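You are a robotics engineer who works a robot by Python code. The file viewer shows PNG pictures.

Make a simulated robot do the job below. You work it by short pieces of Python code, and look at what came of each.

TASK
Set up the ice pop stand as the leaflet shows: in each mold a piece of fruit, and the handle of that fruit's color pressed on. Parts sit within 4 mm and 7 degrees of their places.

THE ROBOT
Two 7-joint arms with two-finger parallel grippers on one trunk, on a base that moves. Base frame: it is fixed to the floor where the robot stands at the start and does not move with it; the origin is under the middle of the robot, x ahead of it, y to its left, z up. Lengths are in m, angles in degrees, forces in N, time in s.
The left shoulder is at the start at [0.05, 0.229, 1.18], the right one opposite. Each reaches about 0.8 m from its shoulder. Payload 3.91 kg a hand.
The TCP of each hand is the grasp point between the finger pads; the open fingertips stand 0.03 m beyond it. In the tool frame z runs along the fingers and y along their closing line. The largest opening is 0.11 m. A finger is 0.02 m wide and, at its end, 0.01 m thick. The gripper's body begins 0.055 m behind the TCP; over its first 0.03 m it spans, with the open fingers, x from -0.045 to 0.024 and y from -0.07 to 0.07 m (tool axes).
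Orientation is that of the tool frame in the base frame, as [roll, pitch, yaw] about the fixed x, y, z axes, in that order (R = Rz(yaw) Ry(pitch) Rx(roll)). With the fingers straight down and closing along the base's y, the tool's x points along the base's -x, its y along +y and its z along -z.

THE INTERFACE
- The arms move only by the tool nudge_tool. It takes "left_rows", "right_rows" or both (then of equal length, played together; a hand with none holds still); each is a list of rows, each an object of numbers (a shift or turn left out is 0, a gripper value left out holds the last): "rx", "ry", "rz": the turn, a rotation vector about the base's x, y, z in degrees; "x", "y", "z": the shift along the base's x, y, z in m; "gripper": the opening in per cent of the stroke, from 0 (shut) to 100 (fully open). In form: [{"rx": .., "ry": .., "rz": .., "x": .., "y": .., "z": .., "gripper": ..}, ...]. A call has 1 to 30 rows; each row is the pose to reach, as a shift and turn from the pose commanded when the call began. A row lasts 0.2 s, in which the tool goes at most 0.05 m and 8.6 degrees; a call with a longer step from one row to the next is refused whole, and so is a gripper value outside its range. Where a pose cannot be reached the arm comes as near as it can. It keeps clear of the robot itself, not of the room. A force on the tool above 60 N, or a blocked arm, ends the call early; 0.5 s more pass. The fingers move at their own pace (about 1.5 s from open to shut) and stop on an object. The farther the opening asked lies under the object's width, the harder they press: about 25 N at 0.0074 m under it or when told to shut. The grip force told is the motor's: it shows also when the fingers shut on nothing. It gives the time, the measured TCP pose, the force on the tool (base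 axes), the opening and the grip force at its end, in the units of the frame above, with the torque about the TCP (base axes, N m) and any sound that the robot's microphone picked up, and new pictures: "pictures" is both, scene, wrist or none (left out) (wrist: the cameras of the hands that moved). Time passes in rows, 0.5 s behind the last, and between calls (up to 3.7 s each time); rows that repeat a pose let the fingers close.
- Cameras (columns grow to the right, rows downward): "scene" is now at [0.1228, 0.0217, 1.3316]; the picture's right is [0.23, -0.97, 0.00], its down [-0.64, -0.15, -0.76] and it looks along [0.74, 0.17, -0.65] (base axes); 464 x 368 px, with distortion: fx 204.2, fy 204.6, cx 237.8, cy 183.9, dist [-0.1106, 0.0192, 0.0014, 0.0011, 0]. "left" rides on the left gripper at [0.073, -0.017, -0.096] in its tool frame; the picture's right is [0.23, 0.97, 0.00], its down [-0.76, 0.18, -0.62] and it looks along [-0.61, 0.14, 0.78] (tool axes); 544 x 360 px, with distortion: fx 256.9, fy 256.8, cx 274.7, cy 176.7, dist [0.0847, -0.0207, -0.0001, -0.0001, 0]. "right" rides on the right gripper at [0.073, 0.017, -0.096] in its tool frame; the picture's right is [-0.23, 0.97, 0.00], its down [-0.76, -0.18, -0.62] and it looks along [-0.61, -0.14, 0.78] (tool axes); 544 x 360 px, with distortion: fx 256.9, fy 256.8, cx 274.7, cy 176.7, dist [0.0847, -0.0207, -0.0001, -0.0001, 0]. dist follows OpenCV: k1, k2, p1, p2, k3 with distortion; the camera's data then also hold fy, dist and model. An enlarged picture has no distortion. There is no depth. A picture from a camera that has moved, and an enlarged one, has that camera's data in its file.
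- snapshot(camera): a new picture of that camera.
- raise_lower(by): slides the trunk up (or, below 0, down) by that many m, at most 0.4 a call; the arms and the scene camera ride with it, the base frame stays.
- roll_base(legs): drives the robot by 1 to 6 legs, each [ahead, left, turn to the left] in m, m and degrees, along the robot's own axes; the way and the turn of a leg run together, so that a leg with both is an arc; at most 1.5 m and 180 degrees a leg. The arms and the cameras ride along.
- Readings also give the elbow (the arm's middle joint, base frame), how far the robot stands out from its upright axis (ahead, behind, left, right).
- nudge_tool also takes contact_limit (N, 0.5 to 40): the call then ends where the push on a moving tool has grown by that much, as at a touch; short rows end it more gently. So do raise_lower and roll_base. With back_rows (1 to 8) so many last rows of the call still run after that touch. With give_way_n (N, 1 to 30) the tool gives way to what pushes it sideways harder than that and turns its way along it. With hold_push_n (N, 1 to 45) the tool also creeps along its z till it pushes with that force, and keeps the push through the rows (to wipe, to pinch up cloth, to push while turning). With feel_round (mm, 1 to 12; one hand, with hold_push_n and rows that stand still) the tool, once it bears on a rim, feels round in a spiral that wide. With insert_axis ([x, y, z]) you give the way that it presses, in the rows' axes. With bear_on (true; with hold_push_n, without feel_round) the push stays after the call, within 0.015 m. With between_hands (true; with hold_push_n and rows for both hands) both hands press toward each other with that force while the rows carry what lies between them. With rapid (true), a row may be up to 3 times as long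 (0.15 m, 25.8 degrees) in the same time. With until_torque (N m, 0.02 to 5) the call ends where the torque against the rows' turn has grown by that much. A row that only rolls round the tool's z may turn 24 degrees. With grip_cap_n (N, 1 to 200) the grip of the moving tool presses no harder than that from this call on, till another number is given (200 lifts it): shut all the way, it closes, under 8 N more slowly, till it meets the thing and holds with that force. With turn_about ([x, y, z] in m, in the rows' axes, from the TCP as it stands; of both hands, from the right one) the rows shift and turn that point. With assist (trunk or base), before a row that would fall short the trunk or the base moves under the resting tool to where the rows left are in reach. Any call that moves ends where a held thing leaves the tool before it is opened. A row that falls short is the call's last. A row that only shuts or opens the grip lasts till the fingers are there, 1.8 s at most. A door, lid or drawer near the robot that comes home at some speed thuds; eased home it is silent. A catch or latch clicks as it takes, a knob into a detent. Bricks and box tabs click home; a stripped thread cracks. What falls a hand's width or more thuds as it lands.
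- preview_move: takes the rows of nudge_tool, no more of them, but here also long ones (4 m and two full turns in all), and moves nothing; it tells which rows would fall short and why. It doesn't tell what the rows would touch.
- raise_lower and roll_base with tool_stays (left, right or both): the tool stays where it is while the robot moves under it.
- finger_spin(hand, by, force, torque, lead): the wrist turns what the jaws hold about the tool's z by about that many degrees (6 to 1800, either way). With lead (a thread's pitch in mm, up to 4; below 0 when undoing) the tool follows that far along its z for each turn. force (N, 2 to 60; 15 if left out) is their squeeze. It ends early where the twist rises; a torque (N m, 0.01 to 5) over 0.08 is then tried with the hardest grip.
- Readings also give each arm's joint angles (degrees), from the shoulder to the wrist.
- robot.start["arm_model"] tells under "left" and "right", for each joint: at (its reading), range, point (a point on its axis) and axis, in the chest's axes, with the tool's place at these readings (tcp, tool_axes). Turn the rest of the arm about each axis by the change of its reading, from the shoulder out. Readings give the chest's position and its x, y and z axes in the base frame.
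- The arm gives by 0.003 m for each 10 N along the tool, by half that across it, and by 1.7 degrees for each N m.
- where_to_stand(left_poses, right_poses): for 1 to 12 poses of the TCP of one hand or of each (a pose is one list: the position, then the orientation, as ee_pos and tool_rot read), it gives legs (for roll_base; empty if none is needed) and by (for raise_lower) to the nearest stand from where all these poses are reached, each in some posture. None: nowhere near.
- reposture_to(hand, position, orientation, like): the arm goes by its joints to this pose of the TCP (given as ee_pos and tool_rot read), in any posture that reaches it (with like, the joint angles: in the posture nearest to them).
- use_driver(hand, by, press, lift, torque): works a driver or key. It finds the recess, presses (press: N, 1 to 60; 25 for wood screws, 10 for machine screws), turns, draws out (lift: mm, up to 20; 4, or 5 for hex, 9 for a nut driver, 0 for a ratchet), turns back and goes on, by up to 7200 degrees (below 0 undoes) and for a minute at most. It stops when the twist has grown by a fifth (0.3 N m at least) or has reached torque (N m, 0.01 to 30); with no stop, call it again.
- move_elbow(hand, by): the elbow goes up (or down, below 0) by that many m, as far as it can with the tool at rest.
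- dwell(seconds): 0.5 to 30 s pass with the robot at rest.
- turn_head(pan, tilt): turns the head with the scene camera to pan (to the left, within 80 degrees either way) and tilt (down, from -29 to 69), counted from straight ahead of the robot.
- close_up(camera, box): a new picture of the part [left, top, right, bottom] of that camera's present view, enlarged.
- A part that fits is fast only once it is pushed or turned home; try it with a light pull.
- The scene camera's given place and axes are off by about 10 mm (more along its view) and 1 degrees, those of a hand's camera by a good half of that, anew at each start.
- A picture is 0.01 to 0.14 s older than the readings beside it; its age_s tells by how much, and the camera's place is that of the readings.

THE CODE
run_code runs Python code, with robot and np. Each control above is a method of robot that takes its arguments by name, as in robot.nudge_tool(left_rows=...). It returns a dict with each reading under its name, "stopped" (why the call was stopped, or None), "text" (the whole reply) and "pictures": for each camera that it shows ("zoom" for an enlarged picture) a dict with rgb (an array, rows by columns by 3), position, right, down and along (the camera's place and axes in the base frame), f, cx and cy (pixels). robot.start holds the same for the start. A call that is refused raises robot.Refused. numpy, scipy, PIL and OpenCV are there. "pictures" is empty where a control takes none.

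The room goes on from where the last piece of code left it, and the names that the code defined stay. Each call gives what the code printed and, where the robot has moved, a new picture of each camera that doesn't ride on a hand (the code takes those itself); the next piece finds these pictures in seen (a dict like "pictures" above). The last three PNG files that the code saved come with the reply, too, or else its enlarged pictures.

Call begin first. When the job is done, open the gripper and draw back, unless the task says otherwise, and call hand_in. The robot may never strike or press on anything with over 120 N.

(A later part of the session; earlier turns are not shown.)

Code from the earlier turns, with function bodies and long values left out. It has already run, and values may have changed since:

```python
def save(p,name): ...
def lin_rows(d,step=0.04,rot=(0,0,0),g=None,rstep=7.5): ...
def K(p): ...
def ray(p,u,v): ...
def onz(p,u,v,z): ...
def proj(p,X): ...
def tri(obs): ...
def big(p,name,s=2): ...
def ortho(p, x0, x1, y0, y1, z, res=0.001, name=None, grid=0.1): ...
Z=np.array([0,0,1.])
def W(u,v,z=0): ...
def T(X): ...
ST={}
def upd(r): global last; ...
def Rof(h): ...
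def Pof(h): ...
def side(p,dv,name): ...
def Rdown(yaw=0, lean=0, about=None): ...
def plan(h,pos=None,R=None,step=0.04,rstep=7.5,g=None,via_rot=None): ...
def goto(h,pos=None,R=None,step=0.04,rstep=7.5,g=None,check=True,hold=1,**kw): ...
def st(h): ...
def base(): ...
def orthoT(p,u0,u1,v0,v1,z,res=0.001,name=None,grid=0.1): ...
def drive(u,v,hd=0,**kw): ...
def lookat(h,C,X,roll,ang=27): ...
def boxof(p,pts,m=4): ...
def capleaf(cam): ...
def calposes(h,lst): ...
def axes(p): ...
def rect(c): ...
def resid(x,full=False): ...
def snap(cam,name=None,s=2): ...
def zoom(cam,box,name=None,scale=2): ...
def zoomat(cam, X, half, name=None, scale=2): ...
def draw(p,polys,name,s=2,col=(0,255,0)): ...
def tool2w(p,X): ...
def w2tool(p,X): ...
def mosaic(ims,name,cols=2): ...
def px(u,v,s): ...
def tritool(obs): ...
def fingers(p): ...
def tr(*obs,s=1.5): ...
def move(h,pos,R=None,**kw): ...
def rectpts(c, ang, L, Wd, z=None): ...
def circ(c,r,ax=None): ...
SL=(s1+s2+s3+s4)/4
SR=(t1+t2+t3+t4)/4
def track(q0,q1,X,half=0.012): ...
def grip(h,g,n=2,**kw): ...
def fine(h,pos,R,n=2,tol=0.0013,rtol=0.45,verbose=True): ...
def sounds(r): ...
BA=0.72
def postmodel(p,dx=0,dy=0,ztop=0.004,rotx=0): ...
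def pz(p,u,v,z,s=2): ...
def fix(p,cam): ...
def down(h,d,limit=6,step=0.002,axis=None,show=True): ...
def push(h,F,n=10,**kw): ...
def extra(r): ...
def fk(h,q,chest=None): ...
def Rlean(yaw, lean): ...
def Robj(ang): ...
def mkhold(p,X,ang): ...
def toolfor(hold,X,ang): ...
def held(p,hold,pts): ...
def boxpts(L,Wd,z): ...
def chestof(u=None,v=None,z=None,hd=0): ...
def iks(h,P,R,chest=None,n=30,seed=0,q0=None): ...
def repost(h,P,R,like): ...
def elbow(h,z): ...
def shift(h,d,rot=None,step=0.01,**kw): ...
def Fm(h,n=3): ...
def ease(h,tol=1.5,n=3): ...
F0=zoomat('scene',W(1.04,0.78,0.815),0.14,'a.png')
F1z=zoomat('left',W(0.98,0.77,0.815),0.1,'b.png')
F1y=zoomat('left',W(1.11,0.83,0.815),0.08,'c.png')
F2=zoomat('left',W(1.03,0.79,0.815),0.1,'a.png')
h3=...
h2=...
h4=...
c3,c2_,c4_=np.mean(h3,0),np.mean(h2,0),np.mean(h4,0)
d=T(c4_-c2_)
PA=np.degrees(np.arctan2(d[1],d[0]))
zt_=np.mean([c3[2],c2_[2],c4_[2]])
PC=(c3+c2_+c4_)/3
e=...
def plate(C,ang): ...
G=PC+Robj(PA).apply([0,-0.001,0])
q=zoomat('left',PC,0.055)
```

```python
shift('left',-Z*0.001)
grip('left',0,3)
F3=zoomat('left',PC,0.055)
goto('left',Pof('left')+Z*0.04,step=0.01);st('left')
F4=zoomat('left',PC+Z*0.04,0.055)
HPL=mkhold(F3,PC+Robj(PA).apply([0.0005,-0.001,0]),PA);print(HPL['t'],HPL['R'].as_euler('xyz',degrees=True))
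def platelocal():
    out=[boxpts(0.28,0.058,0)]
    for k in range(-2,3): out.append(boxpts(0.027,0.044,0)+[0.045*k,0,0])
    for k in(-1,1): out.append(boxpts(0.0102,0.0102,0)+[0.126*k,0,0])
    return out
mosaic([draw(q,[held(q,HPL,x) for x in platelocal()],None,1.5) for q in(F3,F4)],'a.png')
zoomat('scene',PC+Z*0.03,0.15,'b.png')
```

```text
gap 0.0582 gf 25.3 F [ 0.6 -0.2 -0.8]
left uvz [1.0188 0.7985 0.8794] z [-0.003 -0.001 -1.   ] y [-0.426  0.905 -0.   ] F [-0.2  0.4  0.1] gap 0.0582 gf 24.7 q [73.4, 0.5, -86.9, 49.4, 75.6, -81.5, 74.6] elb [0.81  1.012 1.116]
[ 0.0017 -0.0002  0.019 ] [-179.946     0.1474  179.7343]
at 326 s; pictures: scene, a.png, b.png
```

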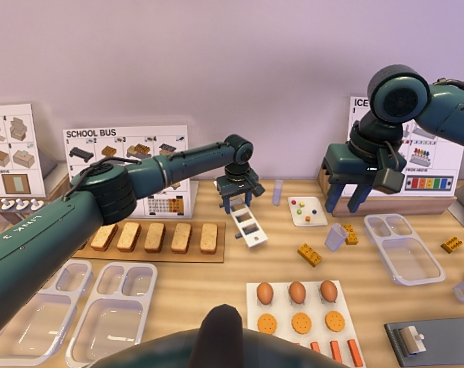

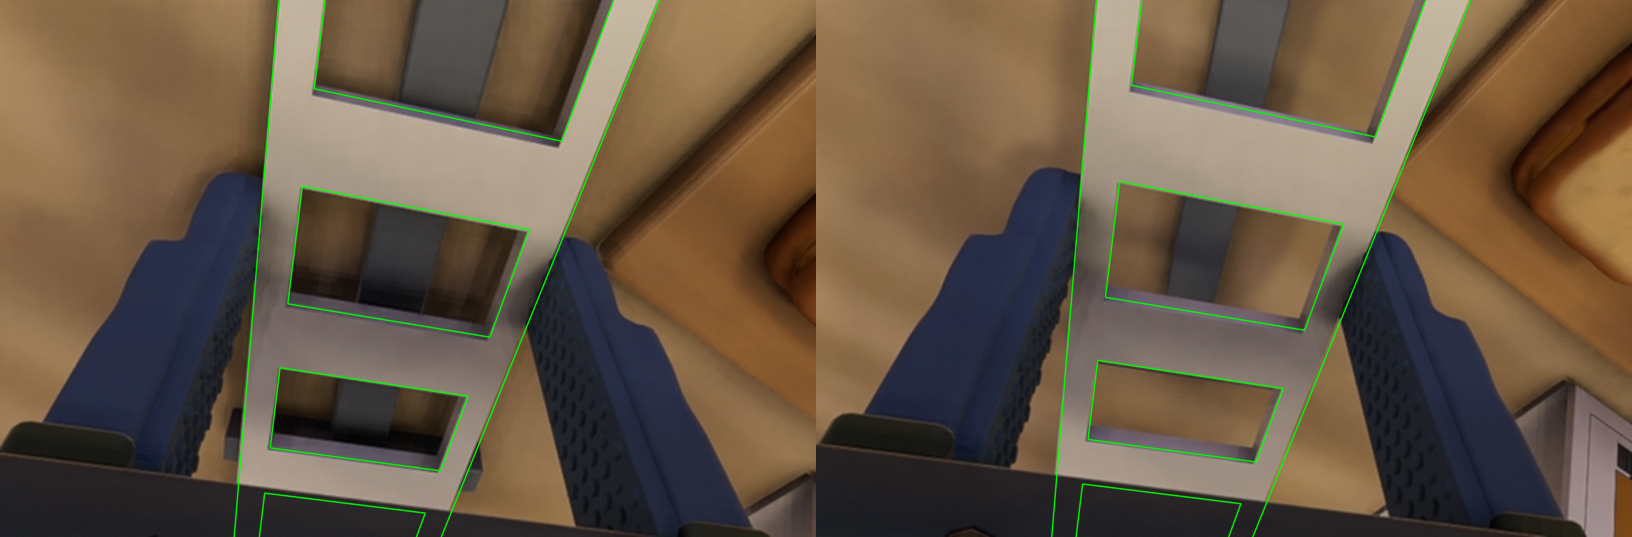

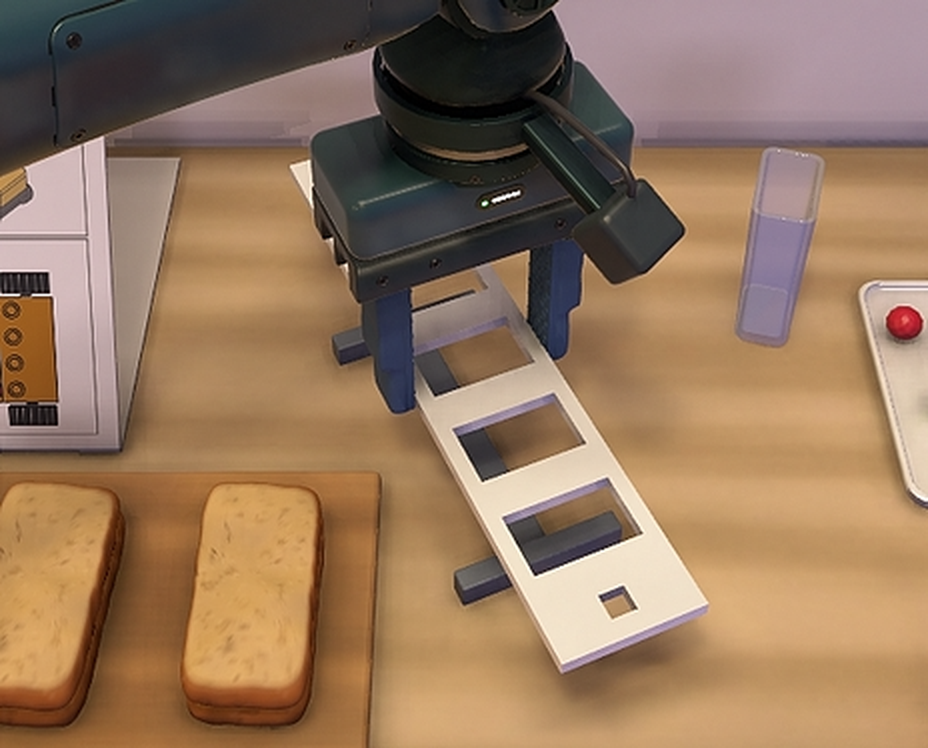

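```python
goto('left',W(0.98,0.80,1.0),step=0.03)
goto('left',W(0.86,0.90,1.03),step=0.03)
goto('left',W(0.86,0.93,1.03),Rdown(BA-90),rstep=6);st('left')
drive(0.28,0.80);drive(0.27,0.26);st('left');st('right')
goto('right',W(0.66,0.02,1.08),Rdown(0))
SC=(SL+SR)/2
snap('scene','a.png')
```

```text
err [-0.0048  0.0008 -0.0022]
err [ 0.0038 -0.0034  0.0007]
left uvz [0.8598 0.9318 1.0299] z [ 0.    -0.007 -1.   ] y [1.    0.007 0.   ] F [ 0.1  0.1 -0.7] gap 0.0582 gf 25.0 q [83.0, 40.4, -79.1, 115.8, 88.1, -97.7, -14.7] elb [0.762 1.216 1.18 ]
base uv [0.276  0.7959] hd 0.4 chest z 1.2063 out [0.449, 0.295, 0.478, 0.528]
base uv [0.2708 0.2518] hd 0.8 chest z 1.205 out [0.451, 0.295, 0.477, 0.529]
left uvz [0.6671 0.3905 1.0311] z [ 0.002 -0.003 -1.   ] y [1.    0.023 0.002] F [-0.3  0.2 -0.7] gap 0.0582 gf 24.8 q [83.0, 40.4, -79.1, 115.8, 88.1, -97.8, -14.6] elb [0.567 0.671 1.18 ]
right uvz [0.657  0.0573 1.081 ] z [ 0.002  0.005 -1.   ] y [-0.016  1.     0.005] F [ 1.  -0.3 -0.1] gap 0.0353 gf 0.0 q [93.8, 53.5, -81.4, 120.2, 97.9, -98.7, 67.2] elb [ 0.526 -0.209  1.223]
err [0.0018 0.002  0.0014]
at 341 s; pictures: scene, a.png
```

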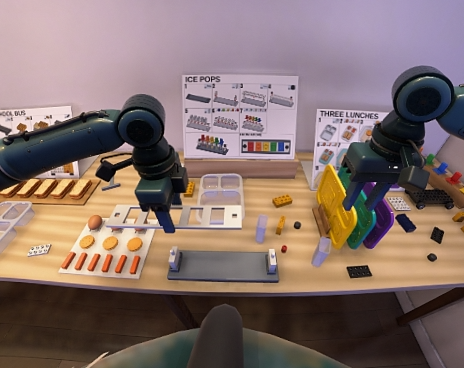

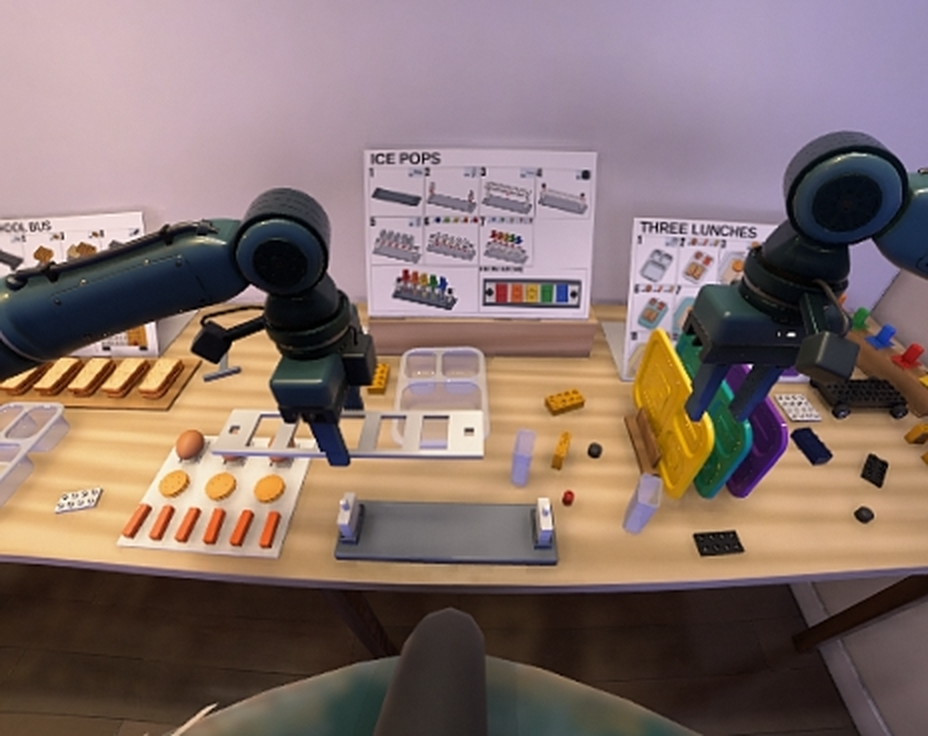

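```python
pL=zoomat('scene',W(0.655,0.422,0.875),0.03);pR=zoomat('scene',W(0.658,0.167,0.875),0.03)
mosaic([draw(pL,[circ(W(0.655,0.422,0.882),.004)],None,1.5),draw(pR,[circ(W(0.658,0.167,0.882),.004)],None,1.5)],'a.png')
P,R=toolfor(HPL,W(0.6565,0.2945,0.897),BA-90)
goto('left',P+Z*0.04,R);move('left',P,R,step=0.015);st('left')
qL=zoomat('scene',W(0.655,0.422,0.875),0.03);qR=zoomat('scene',W(0.658,0.167,0.875),0.03)
w=snap('left')
mosaic([draw(q,[held(w,HPL,x) for x in platelocal()]+[(circ(W(0.655,0.422,0.882),.004),(255,0,0)),(circ(W(0.658,0.167,0.882),.004),(255,0,0))],None,1.5) for q in(qL,qR)],'b.png')
```

```text
err [ 0.0021 -0.0025  0.0015]
left uvz [0.6576 0.2937 0.9162] z [ 0.002  0.002 -1.   ] y [1.    0.003 0.002] F [ 0.4  0.2 -0.7] gap 0.0582 gf 24.8 q [72.3, 22.7, -88.9, 105.9, 72.6, -89.0, -7.1] elb [0.599 0.588 1.118]
at 344 s; pictures: scene, a.png, b.png
```

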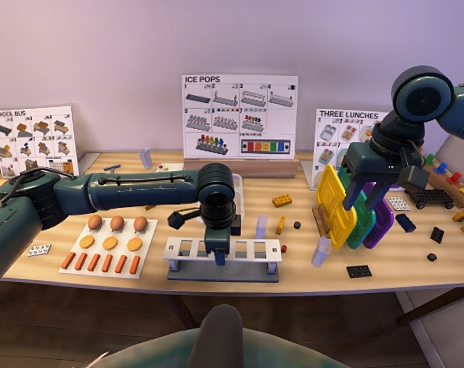

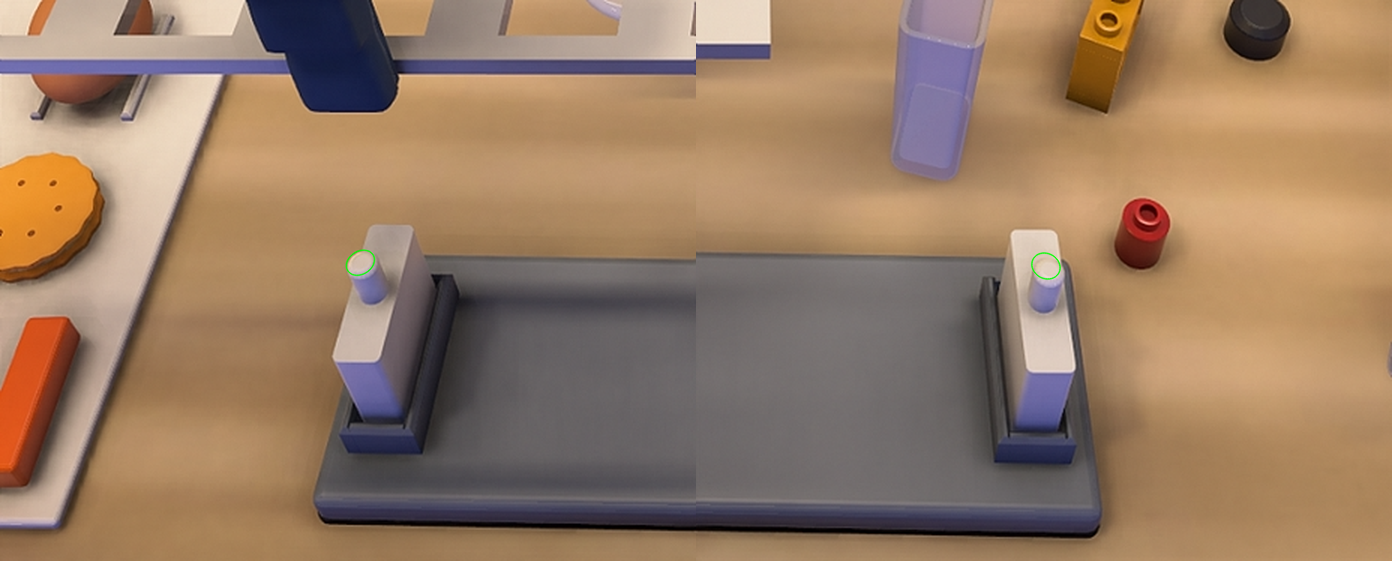

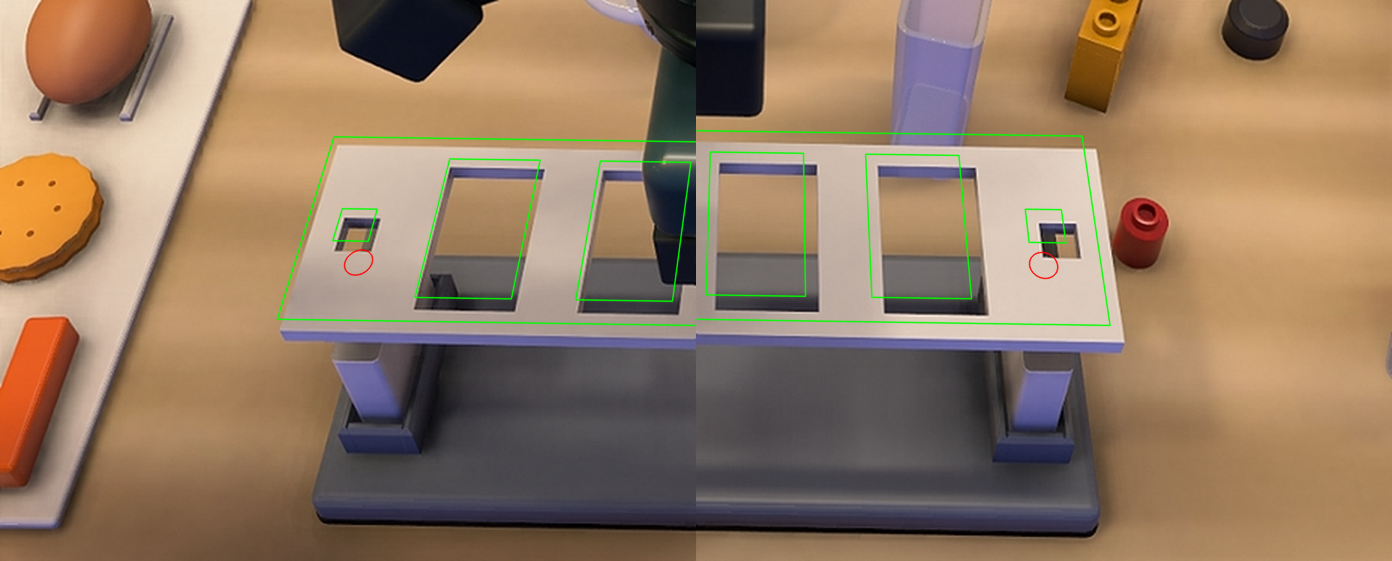

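```python
grip('right',100)
goto('right',W(0.657,0.10,1.02),Rdown(90));move('right',W(0.657,0.09,0.985),Rdown(90));st('right')
wr=zoomat('right',W(0.657,0.18,0.88),0.05)
w=zoomat('left',W(0.657,0.27,0.87),0.07)
draw(wr,[held(w,HPL,x) for x in platelocal()]+[(circ(W(0.658,0.167,0.882),.004),(255,0,0)),(rectpts(W(0.658,0.167,0.865),BA,.044,.0136),(255,0,0))],'a.png')
draw(w,[held(w,HPL,x) for x in platelocal()]+[(rectpts(W(0.6565,0.2945,0.815),BA,.086,.30),(255,0,0)),(rectpts(W(0.658,0.167,0.865),BA,.044,.0136),(255,0,0))],'b.png')
```

```text
gap 0.1094 gf 0.1 F [-0.2 -1.2  0.3]
err [-0.0028  0.0017 -0.0018]
err [ 0.0027 -0.0024  0.0013]
right uvz [0.6569 0.0908 0.9852] z [-0.005 -0.003 -1.   ] y [-1.    -0.002  0.005] F [0.4 0.  0. ] gap 0.1094 gf 0.0 q [80.2, 48.0, -86.3, 119.8, 82.8, -90.4, -17.9] elb [ 0.546 -0.189  1.177]
at 349 s; pictures: scene, a.png, b.png
```

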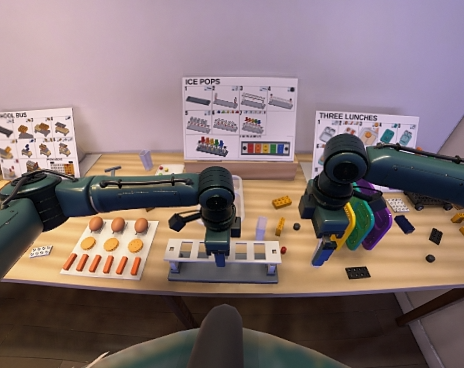

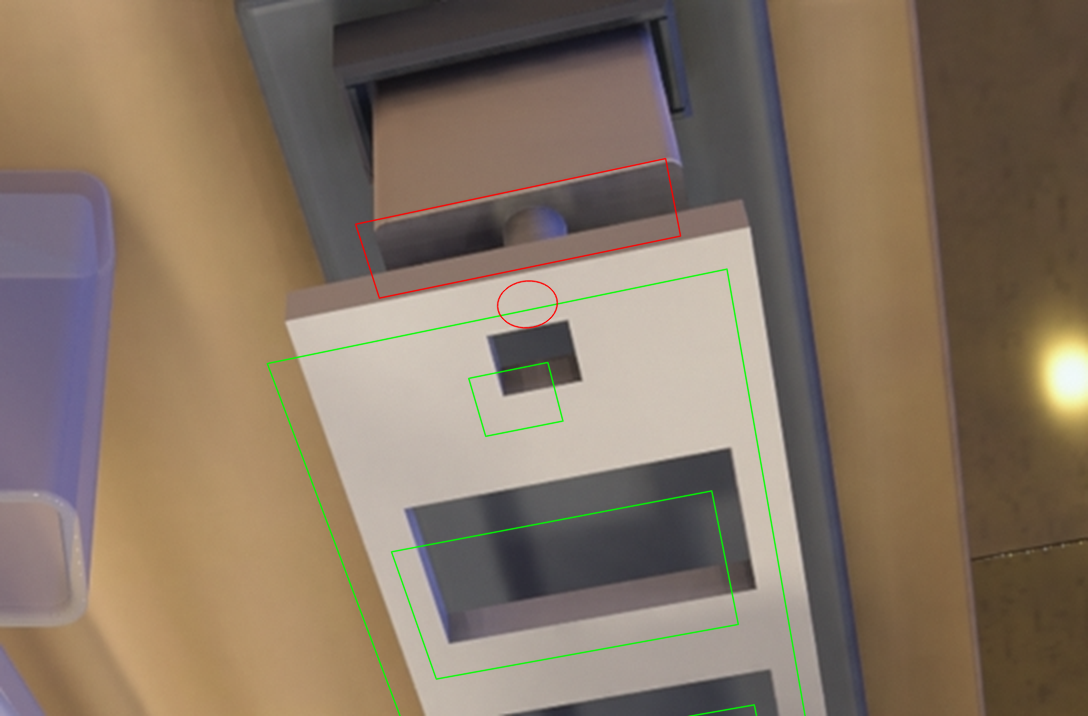

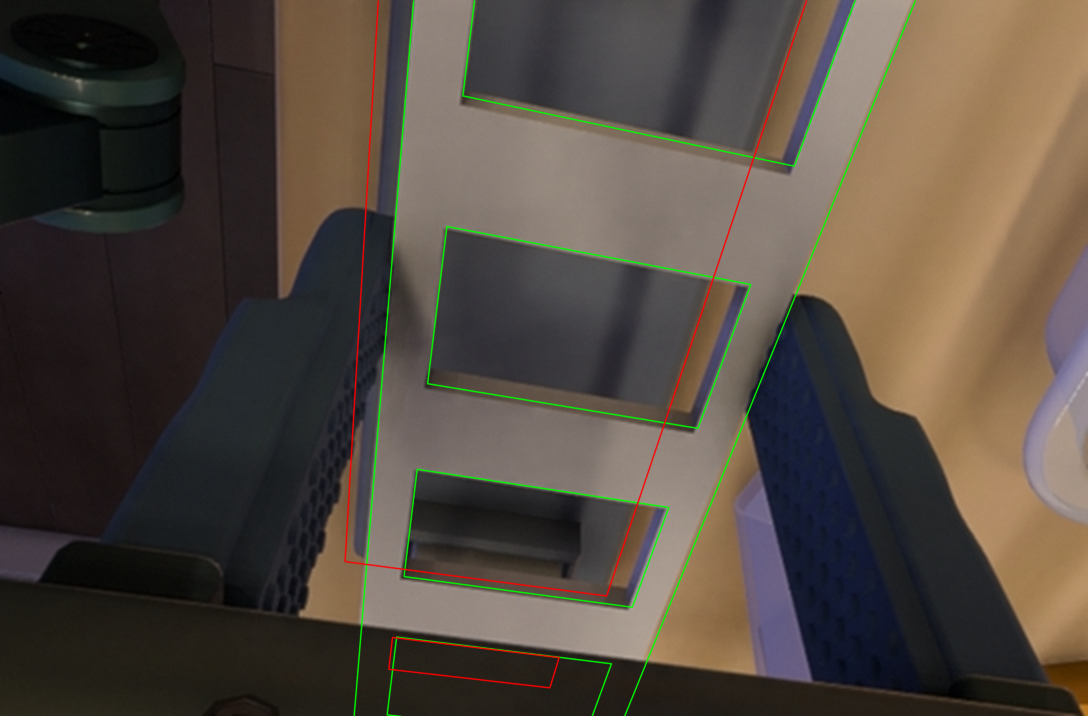

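```python
qR=zoomat('scene',W(0.658,0.167,0.875),0.03,'a.png');qL=zoomat('scene',W(0.655,0.422,0.875),0.03,'b.png')
print(T(w['tcp']),T(Pof('left')),T(fk('left',ST['left_joint angles'])[0]))
print(T(wr['tcp']),T(Pof('right')),T(fk('right',ST['right_joint angles'])[0]))
```

```text
[0.6596 0.2927 0.9178] [0.657  0.293  0.9159] [0.6584 0.293  0.9172]
[0.6564 0.092  0.9847] [0.6569 0.0908 0.9852] [0.6578 0.0904 0.9859]
at 349 s; pictures: a.png, b.png
```

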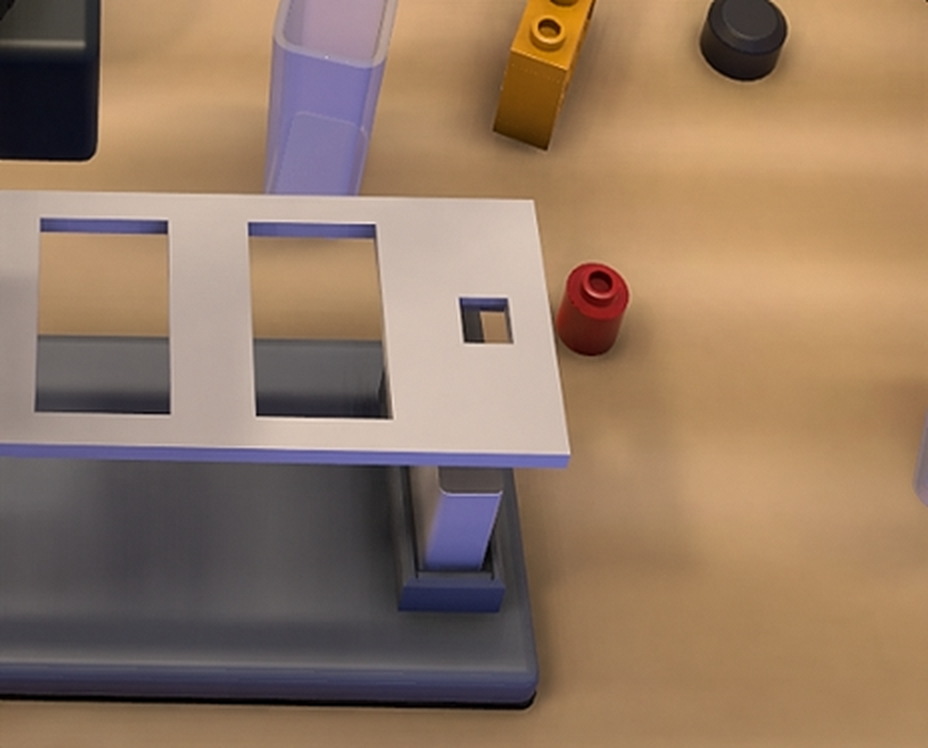

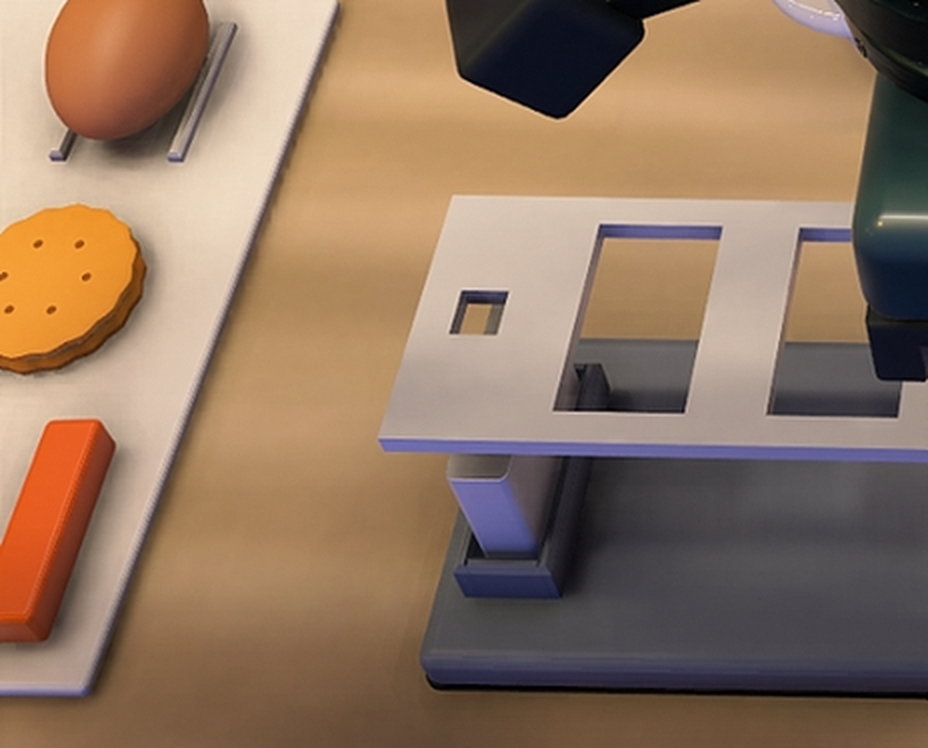

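```python
hR=tr((qR,486,321),(wr,535,358),s=2)
cR=tr((qR,569,455),(wr,749,228),s=2);cR2=tr((qR,533,200),(wr,285,322),s=2)
pc=tr((qR,503,491),(wr,681,162),s=2)
print('pinR (wrist, base of pin)',T(pz(wr,376,227,pc[2])),T(pz(wr,681,162,pc[2])))
print('postR near edge mid',T(pz(qR,471,492,pc[2])),'postL',T(pz(qL,479,478,pc[2])))
print('hole L',T(pz(qL,479,313,hR[2])),T(pz(qL,379,439,hR[2])),T(pz(qL,453,196,hR[2])))
print('pins before',T(pz(pL,362,263,0.882,1.5)),T(pz(pR,1047-696,269,0.882,1.5)))
```

```text
[0.6576 0.1644 0.8966] [0.1, 0.1]
[0.6285 0.1506 0.8964] [0.1, 0.1]
[0.6869 0.1508 0.897 ] [0.2, 0.2]
[0.6343 0.1595 0.8674] [0.1, 0.1]
pinR (wrist, base of pin) [0.677  0.16   0.8674] [0.6341 0.1594 0.8674]
postR near edge mid [0.634  0.1664 0.8674] postL [0.6322 0.4194 0.8674]
hole L [0.6558 0.4194 0.8966] [0.6262 0.4326 0.8966] [0.6849 0.4333 0.8966]
pins before [0.6547 0.4213 0.882 ] [0.6569 0.1666 0.882 ]
at 349 s; pictures: none, as the robot has not moved
```

```python
shift('left',W(-0.0015,0.0013,-0.0075),step=0.004)
def look2():
    global qR,qL,wr
    qR=zoomat('scene',W(0.658,0.167,0.875),0.03);qL=zoomat('scene',W(0.655,0.422,0.875),0.03);wr=zoomat('right',W(0.657,0.175,0.875),0.04,'b.png')
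    mosaic([draw(q,[],None,2) for q in(qL,qR)],'a.png')
look2();st('left')
```

```text
left uvz [0.6561 0.295  0.9095] z [ 0.003  0.    -1.   ] y [1.    0.003 0.003] F [ 0.7  0.3 -0.1] gap 0.0582 gf 24.2 q [71.0, 22.9, -90.0, 105.6, 71.0, -87.7, -7.3] elb [0.595 0.588 1.118]
at 350 s; pictures: scene, b.png, a.png
```

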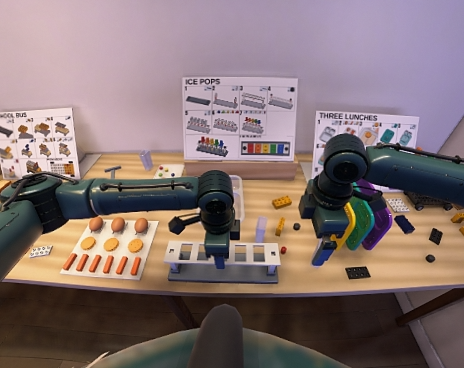

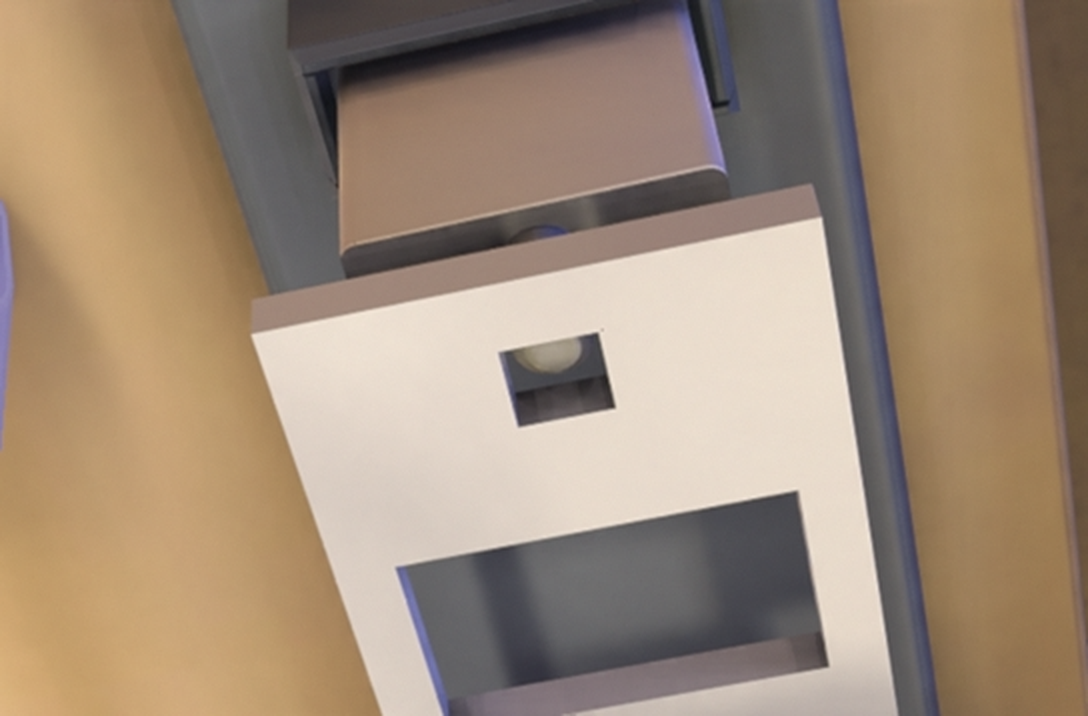

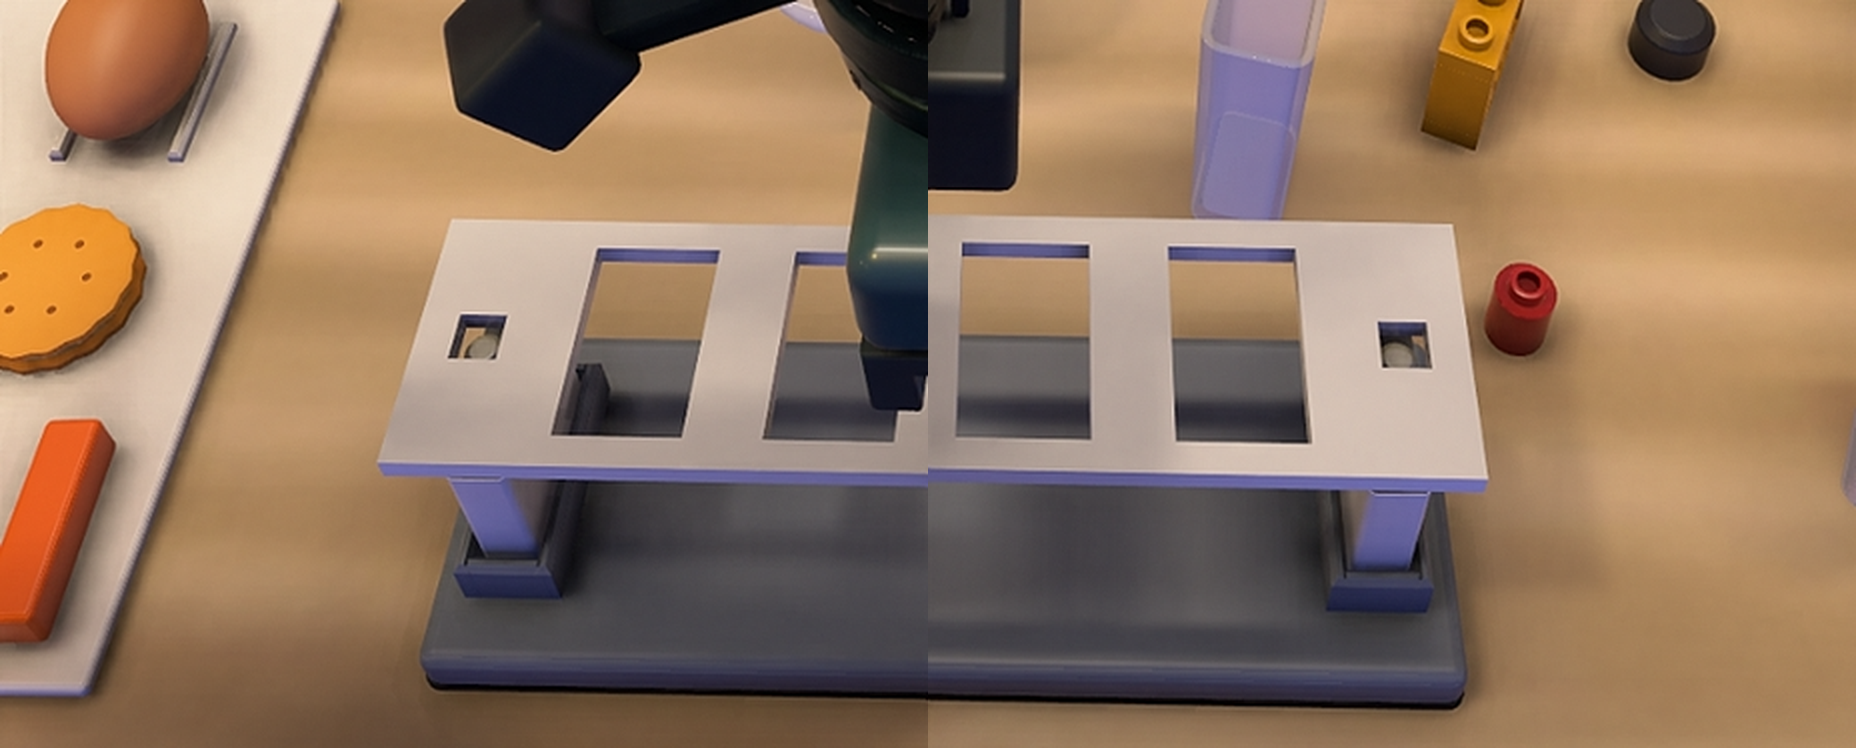

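```python
hR=tr((qR,1405-928,345),(wr,557,379),s=2);pRt=tr((qR,1397-928,355),(wr,549,354),s=2)
print('L',T(pz(qL,478,337,hR[2])),T(pz(qL,483,346,pRt[2])))
dR=pRt-hR;dL=pz(qL,483,346,pRt[2])-pz(qL,478,337,hR[2]);print(T(dR),T(dL))
d=(dR+dL)/2;d[2]=0
if np.linalg.norm(d)>0.0012: shift('left',d)
r=down('left',0.024,4,step=0.0015);look2()
```

```text
[0.6556 0.1655 0.8899] [0.0, 0.0]
[0.6562 0.1665 0.8844] [0.1, 0.1]
L [0.6537 0.4203 0.8899] [0.6545 0.4206 0.8844]
[ 0.0006  0.001  -0.0055] [ 0.0009  0.0003 -0.0055]
down: stopped in row 14 (left hand): the force on the tool changed by as much as was asked; the commanded pose now lies on the row's line, as far along as the tool got [0.6548 0.2944 0.8923] F [-0.8  0.   0.6] M [0.07 0.04 0.  ] []
at 353 s; pictures: scene, b.png, a.png
```

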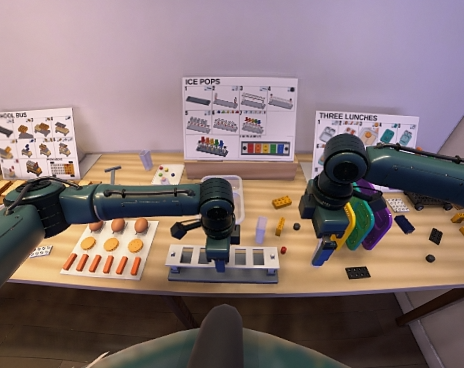

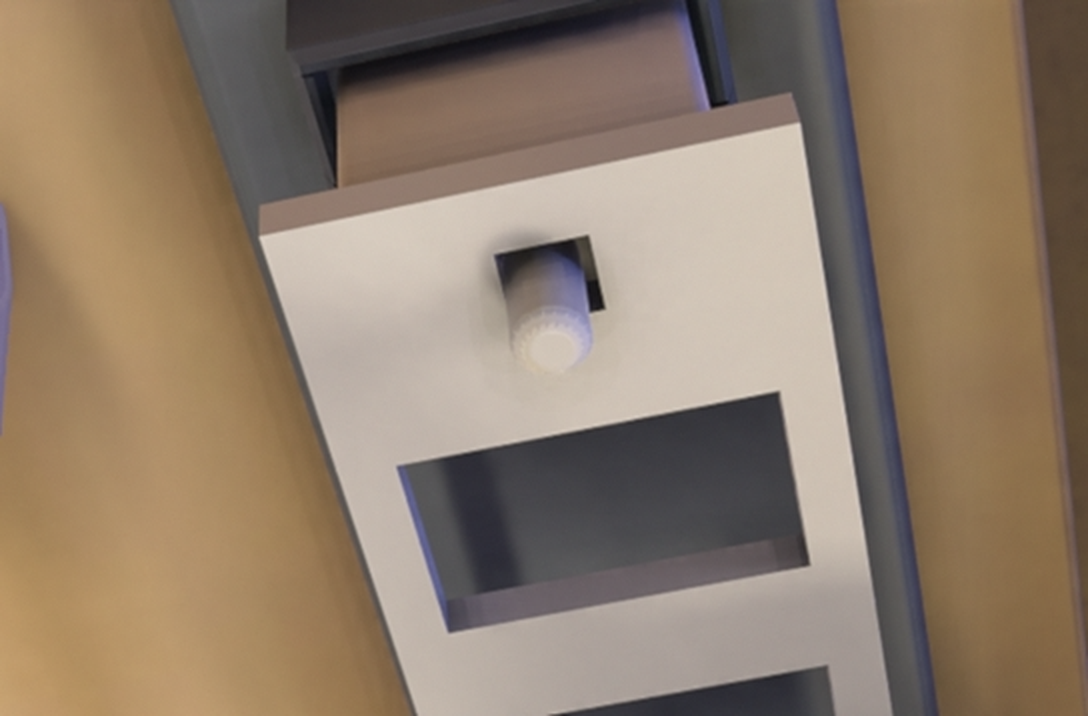

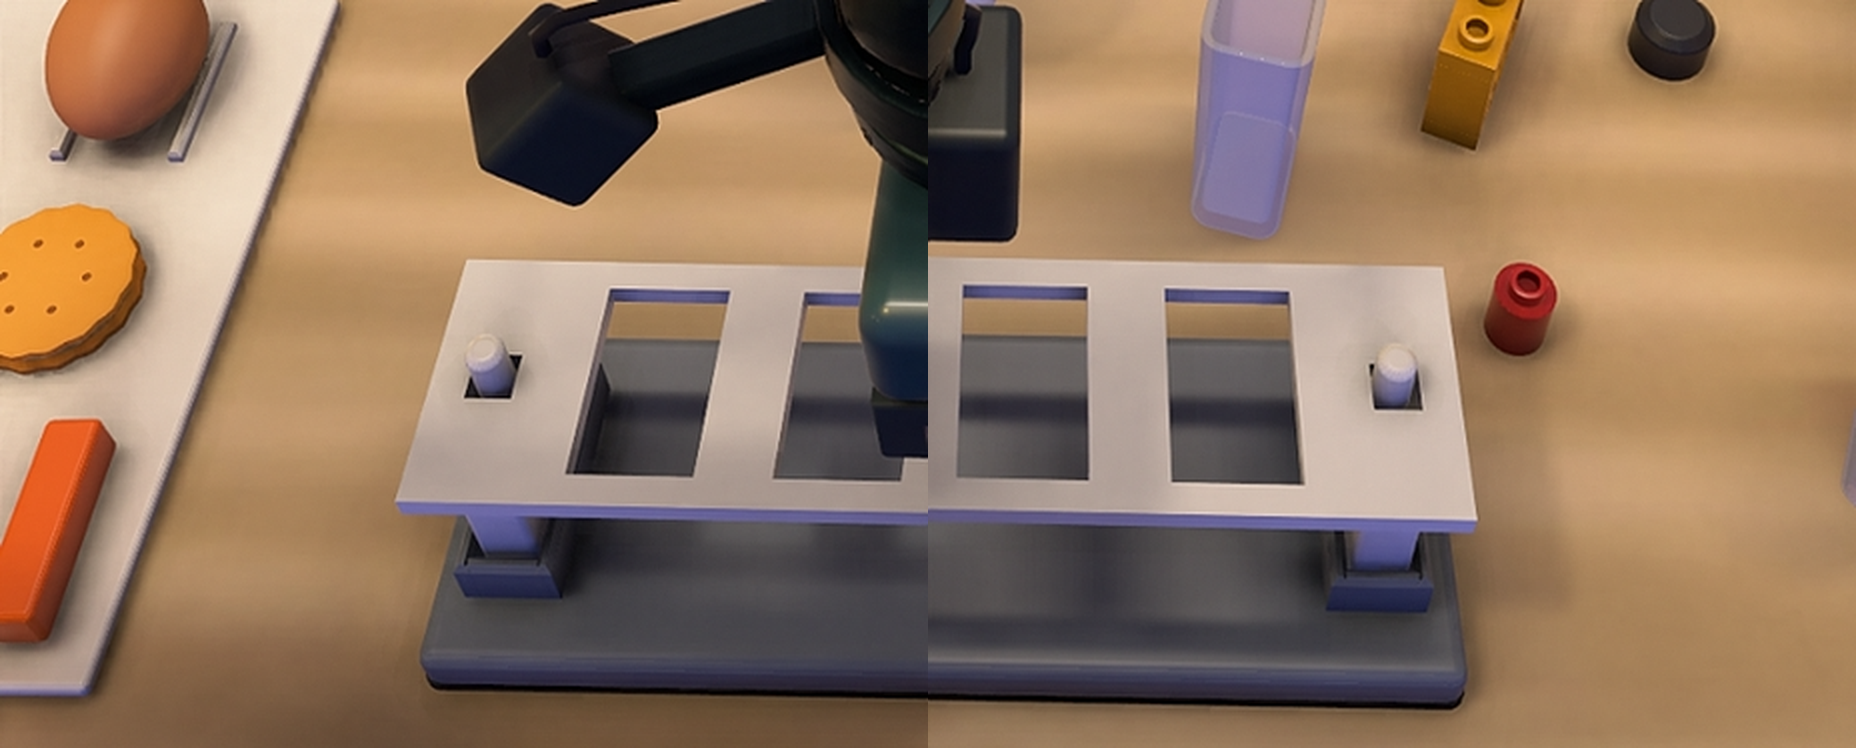

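```python
grip('left',72)
goto('left',Pof('left')+Z*0.08,step=0.02)
goto('left',W(0.66,0.48,1.04),Rdown(-60))
look2()
qC=zoomat('scene',W(0.80,0.12,0.83),0.09,'c.png')
```

```text
gap 0.0791 gf 0.0 F [-0.3 -0.7 -0.5]
at 357 s; pictures: scene, b.png, a.png, c.png
```

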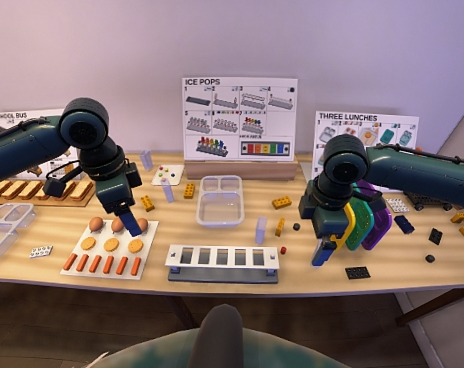

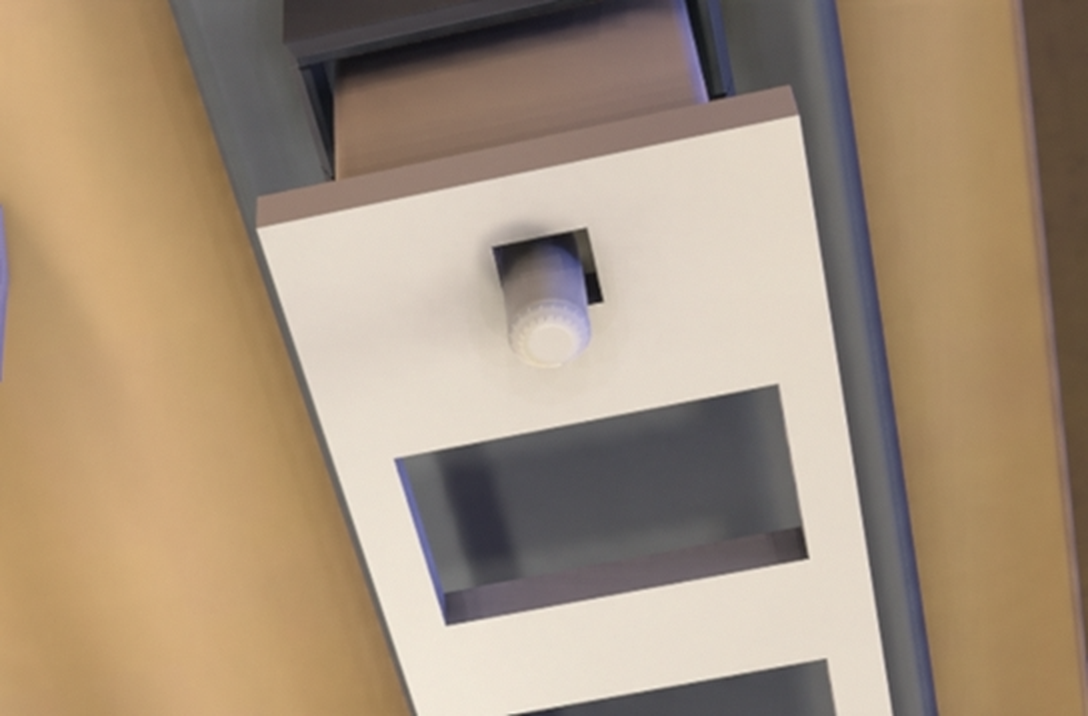

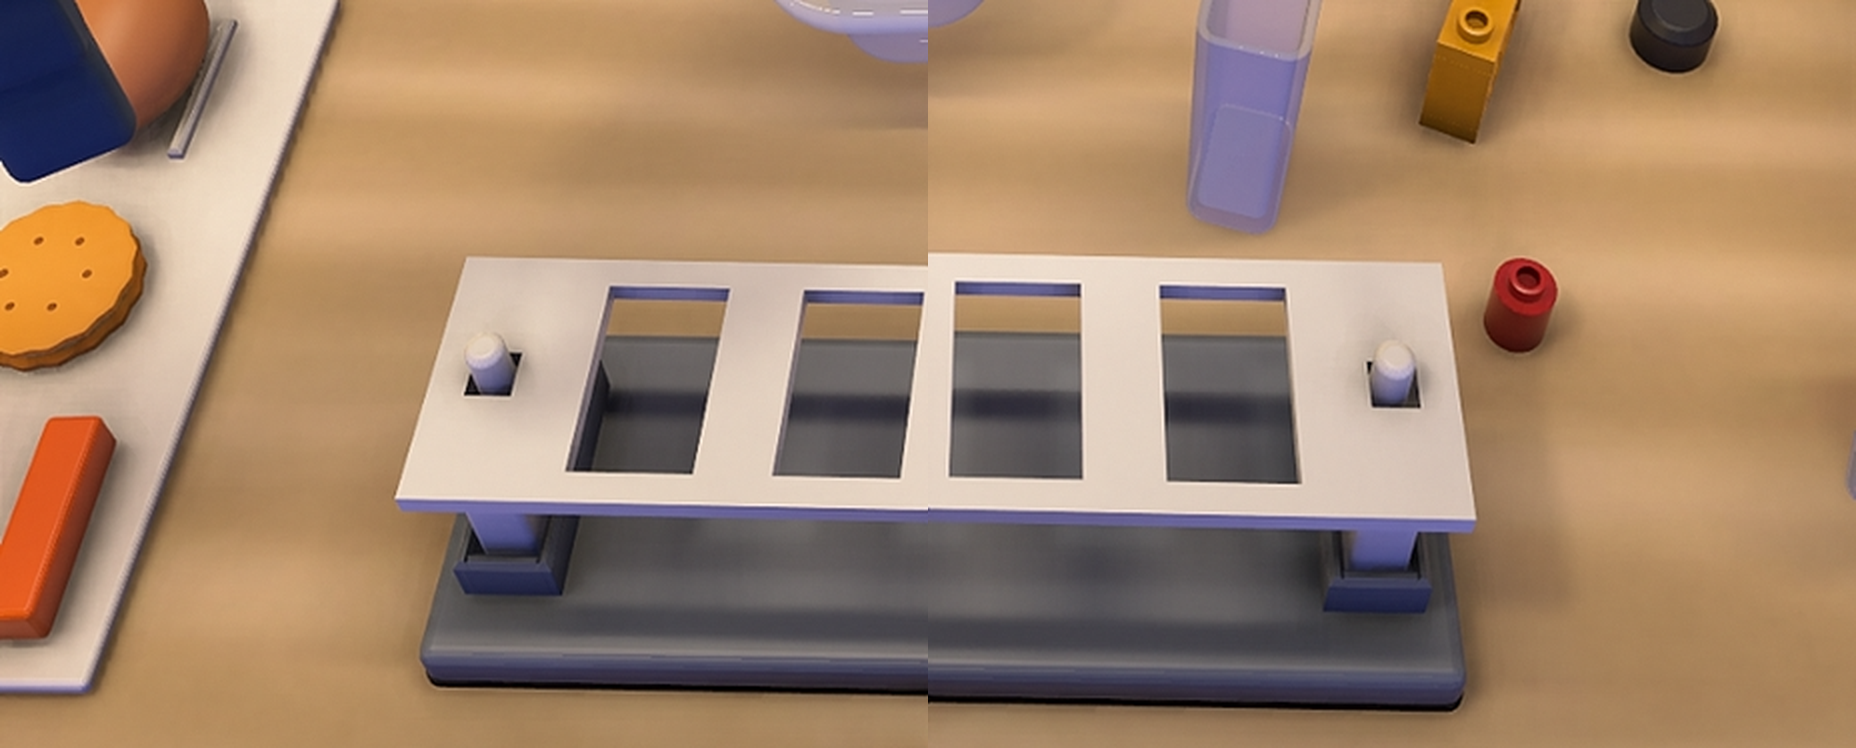

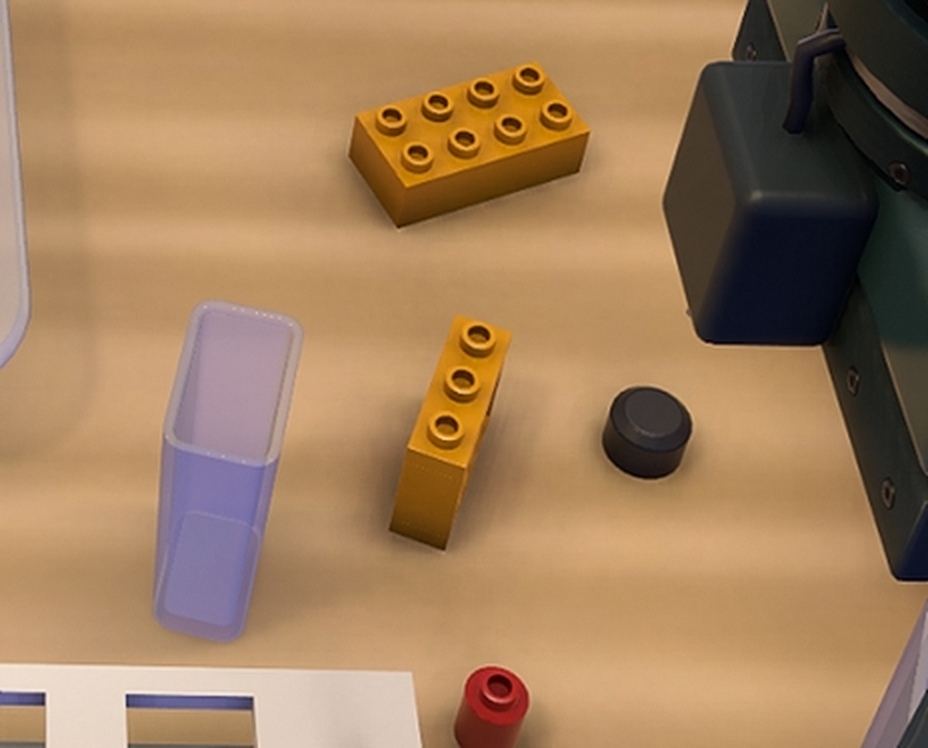

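```python
PINR=tr((qR,1393-928,353),(wr,550,344),s=2);hR=tr((qR,1475-928,520),(wr,800,116),s=2)
PINL=pz(qL,484,345,PINR[2]);print(T(PINL))
print('cap',T(pz(qC,648,413,0.816)))
goto('right',W(0.64,0.04,1.08),Rdown(0));st('right')
drive(0.32,0.10);st('left');st('right')
grip('left',40)
goto('left',W(0.76,0.16,1.02),Rdown(-70));goto('left',W(0.785,0.085,0.945),Rdown(-80));st('left')
K1=zoomat('left',W(0.79,0.07,0.81),0.04,'a.png');snap('left','b.png')
K1s=zoomat('scene',W(0.79,0.07,0.81),0.04,'c.png')
```

```text
[0.6565 0.1666 0.8828] [0.4, 0.4]
[0.6259 0.1514 0.8719] [0.1, 0.1]
[0.6548 0.4208 0.8828]
cap [0.7979 0.0666 0.816 ]
right uvz [0.6388 0.0402 1.0824] z [ 0.003  0.003 -1.   ] y [0.002 1.    0.003] F [-0.7 -0.2  0. ] gap 0.1094 gf 0.0 q [89.2, 58.4, -77.5, 125.0, 96.4, -99.6, 68.0] elb [ 0.506 -0.225  1.216]
base uv [0.3209 0.1008] hd -0.1 chest z 1.2163 out [0.45, 0.295, 0.54, 0.545]
left uvz [0.7104 0.3201 1.0407] z [-0.002  0.001 -1.   ] y [ 0.87   0.492 -0.002] F [-0.3 -0.4  0.7] gap 0.0791 gf 0.0 q [79.8, 56.0, -75.1, 119.9, 88.3, -98.6, 2.7] elb [0.56  0.576 1.186]
right uvz [ 0.6839 -0.1174  1.0813] z [ 0.004  0.002 -1.   ] y [0.01  1.    0.002] F [-0.1  1.3 -0.6] gap 0.1094 gf 0.1 q [89.2, 58.4, -77.6, 125.0, 96.3, -99.6, 67.7] elb [ 0.549 -0.382  1.217]
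gap 0.0441 gf 0.1 F [ 0.9  0.7 -0.6]
err [-0.002  -0.0004 -0.0022]
left uvz [0.7856 0.0857 0.9469] z [ 0.001 -0.005 -1.   ] y [ 0.985  0.174 -0.   ] F [-0.   0.5  0.4] gap 0.0441 gf 0.1 q [75.1, 10.3, -84.9, 82.0, 75.2, -90.0, -8.9] elb [0.67  0.364 1.14 ]
at 367 s; pictures: scene, a.png, b.png, c.png
```

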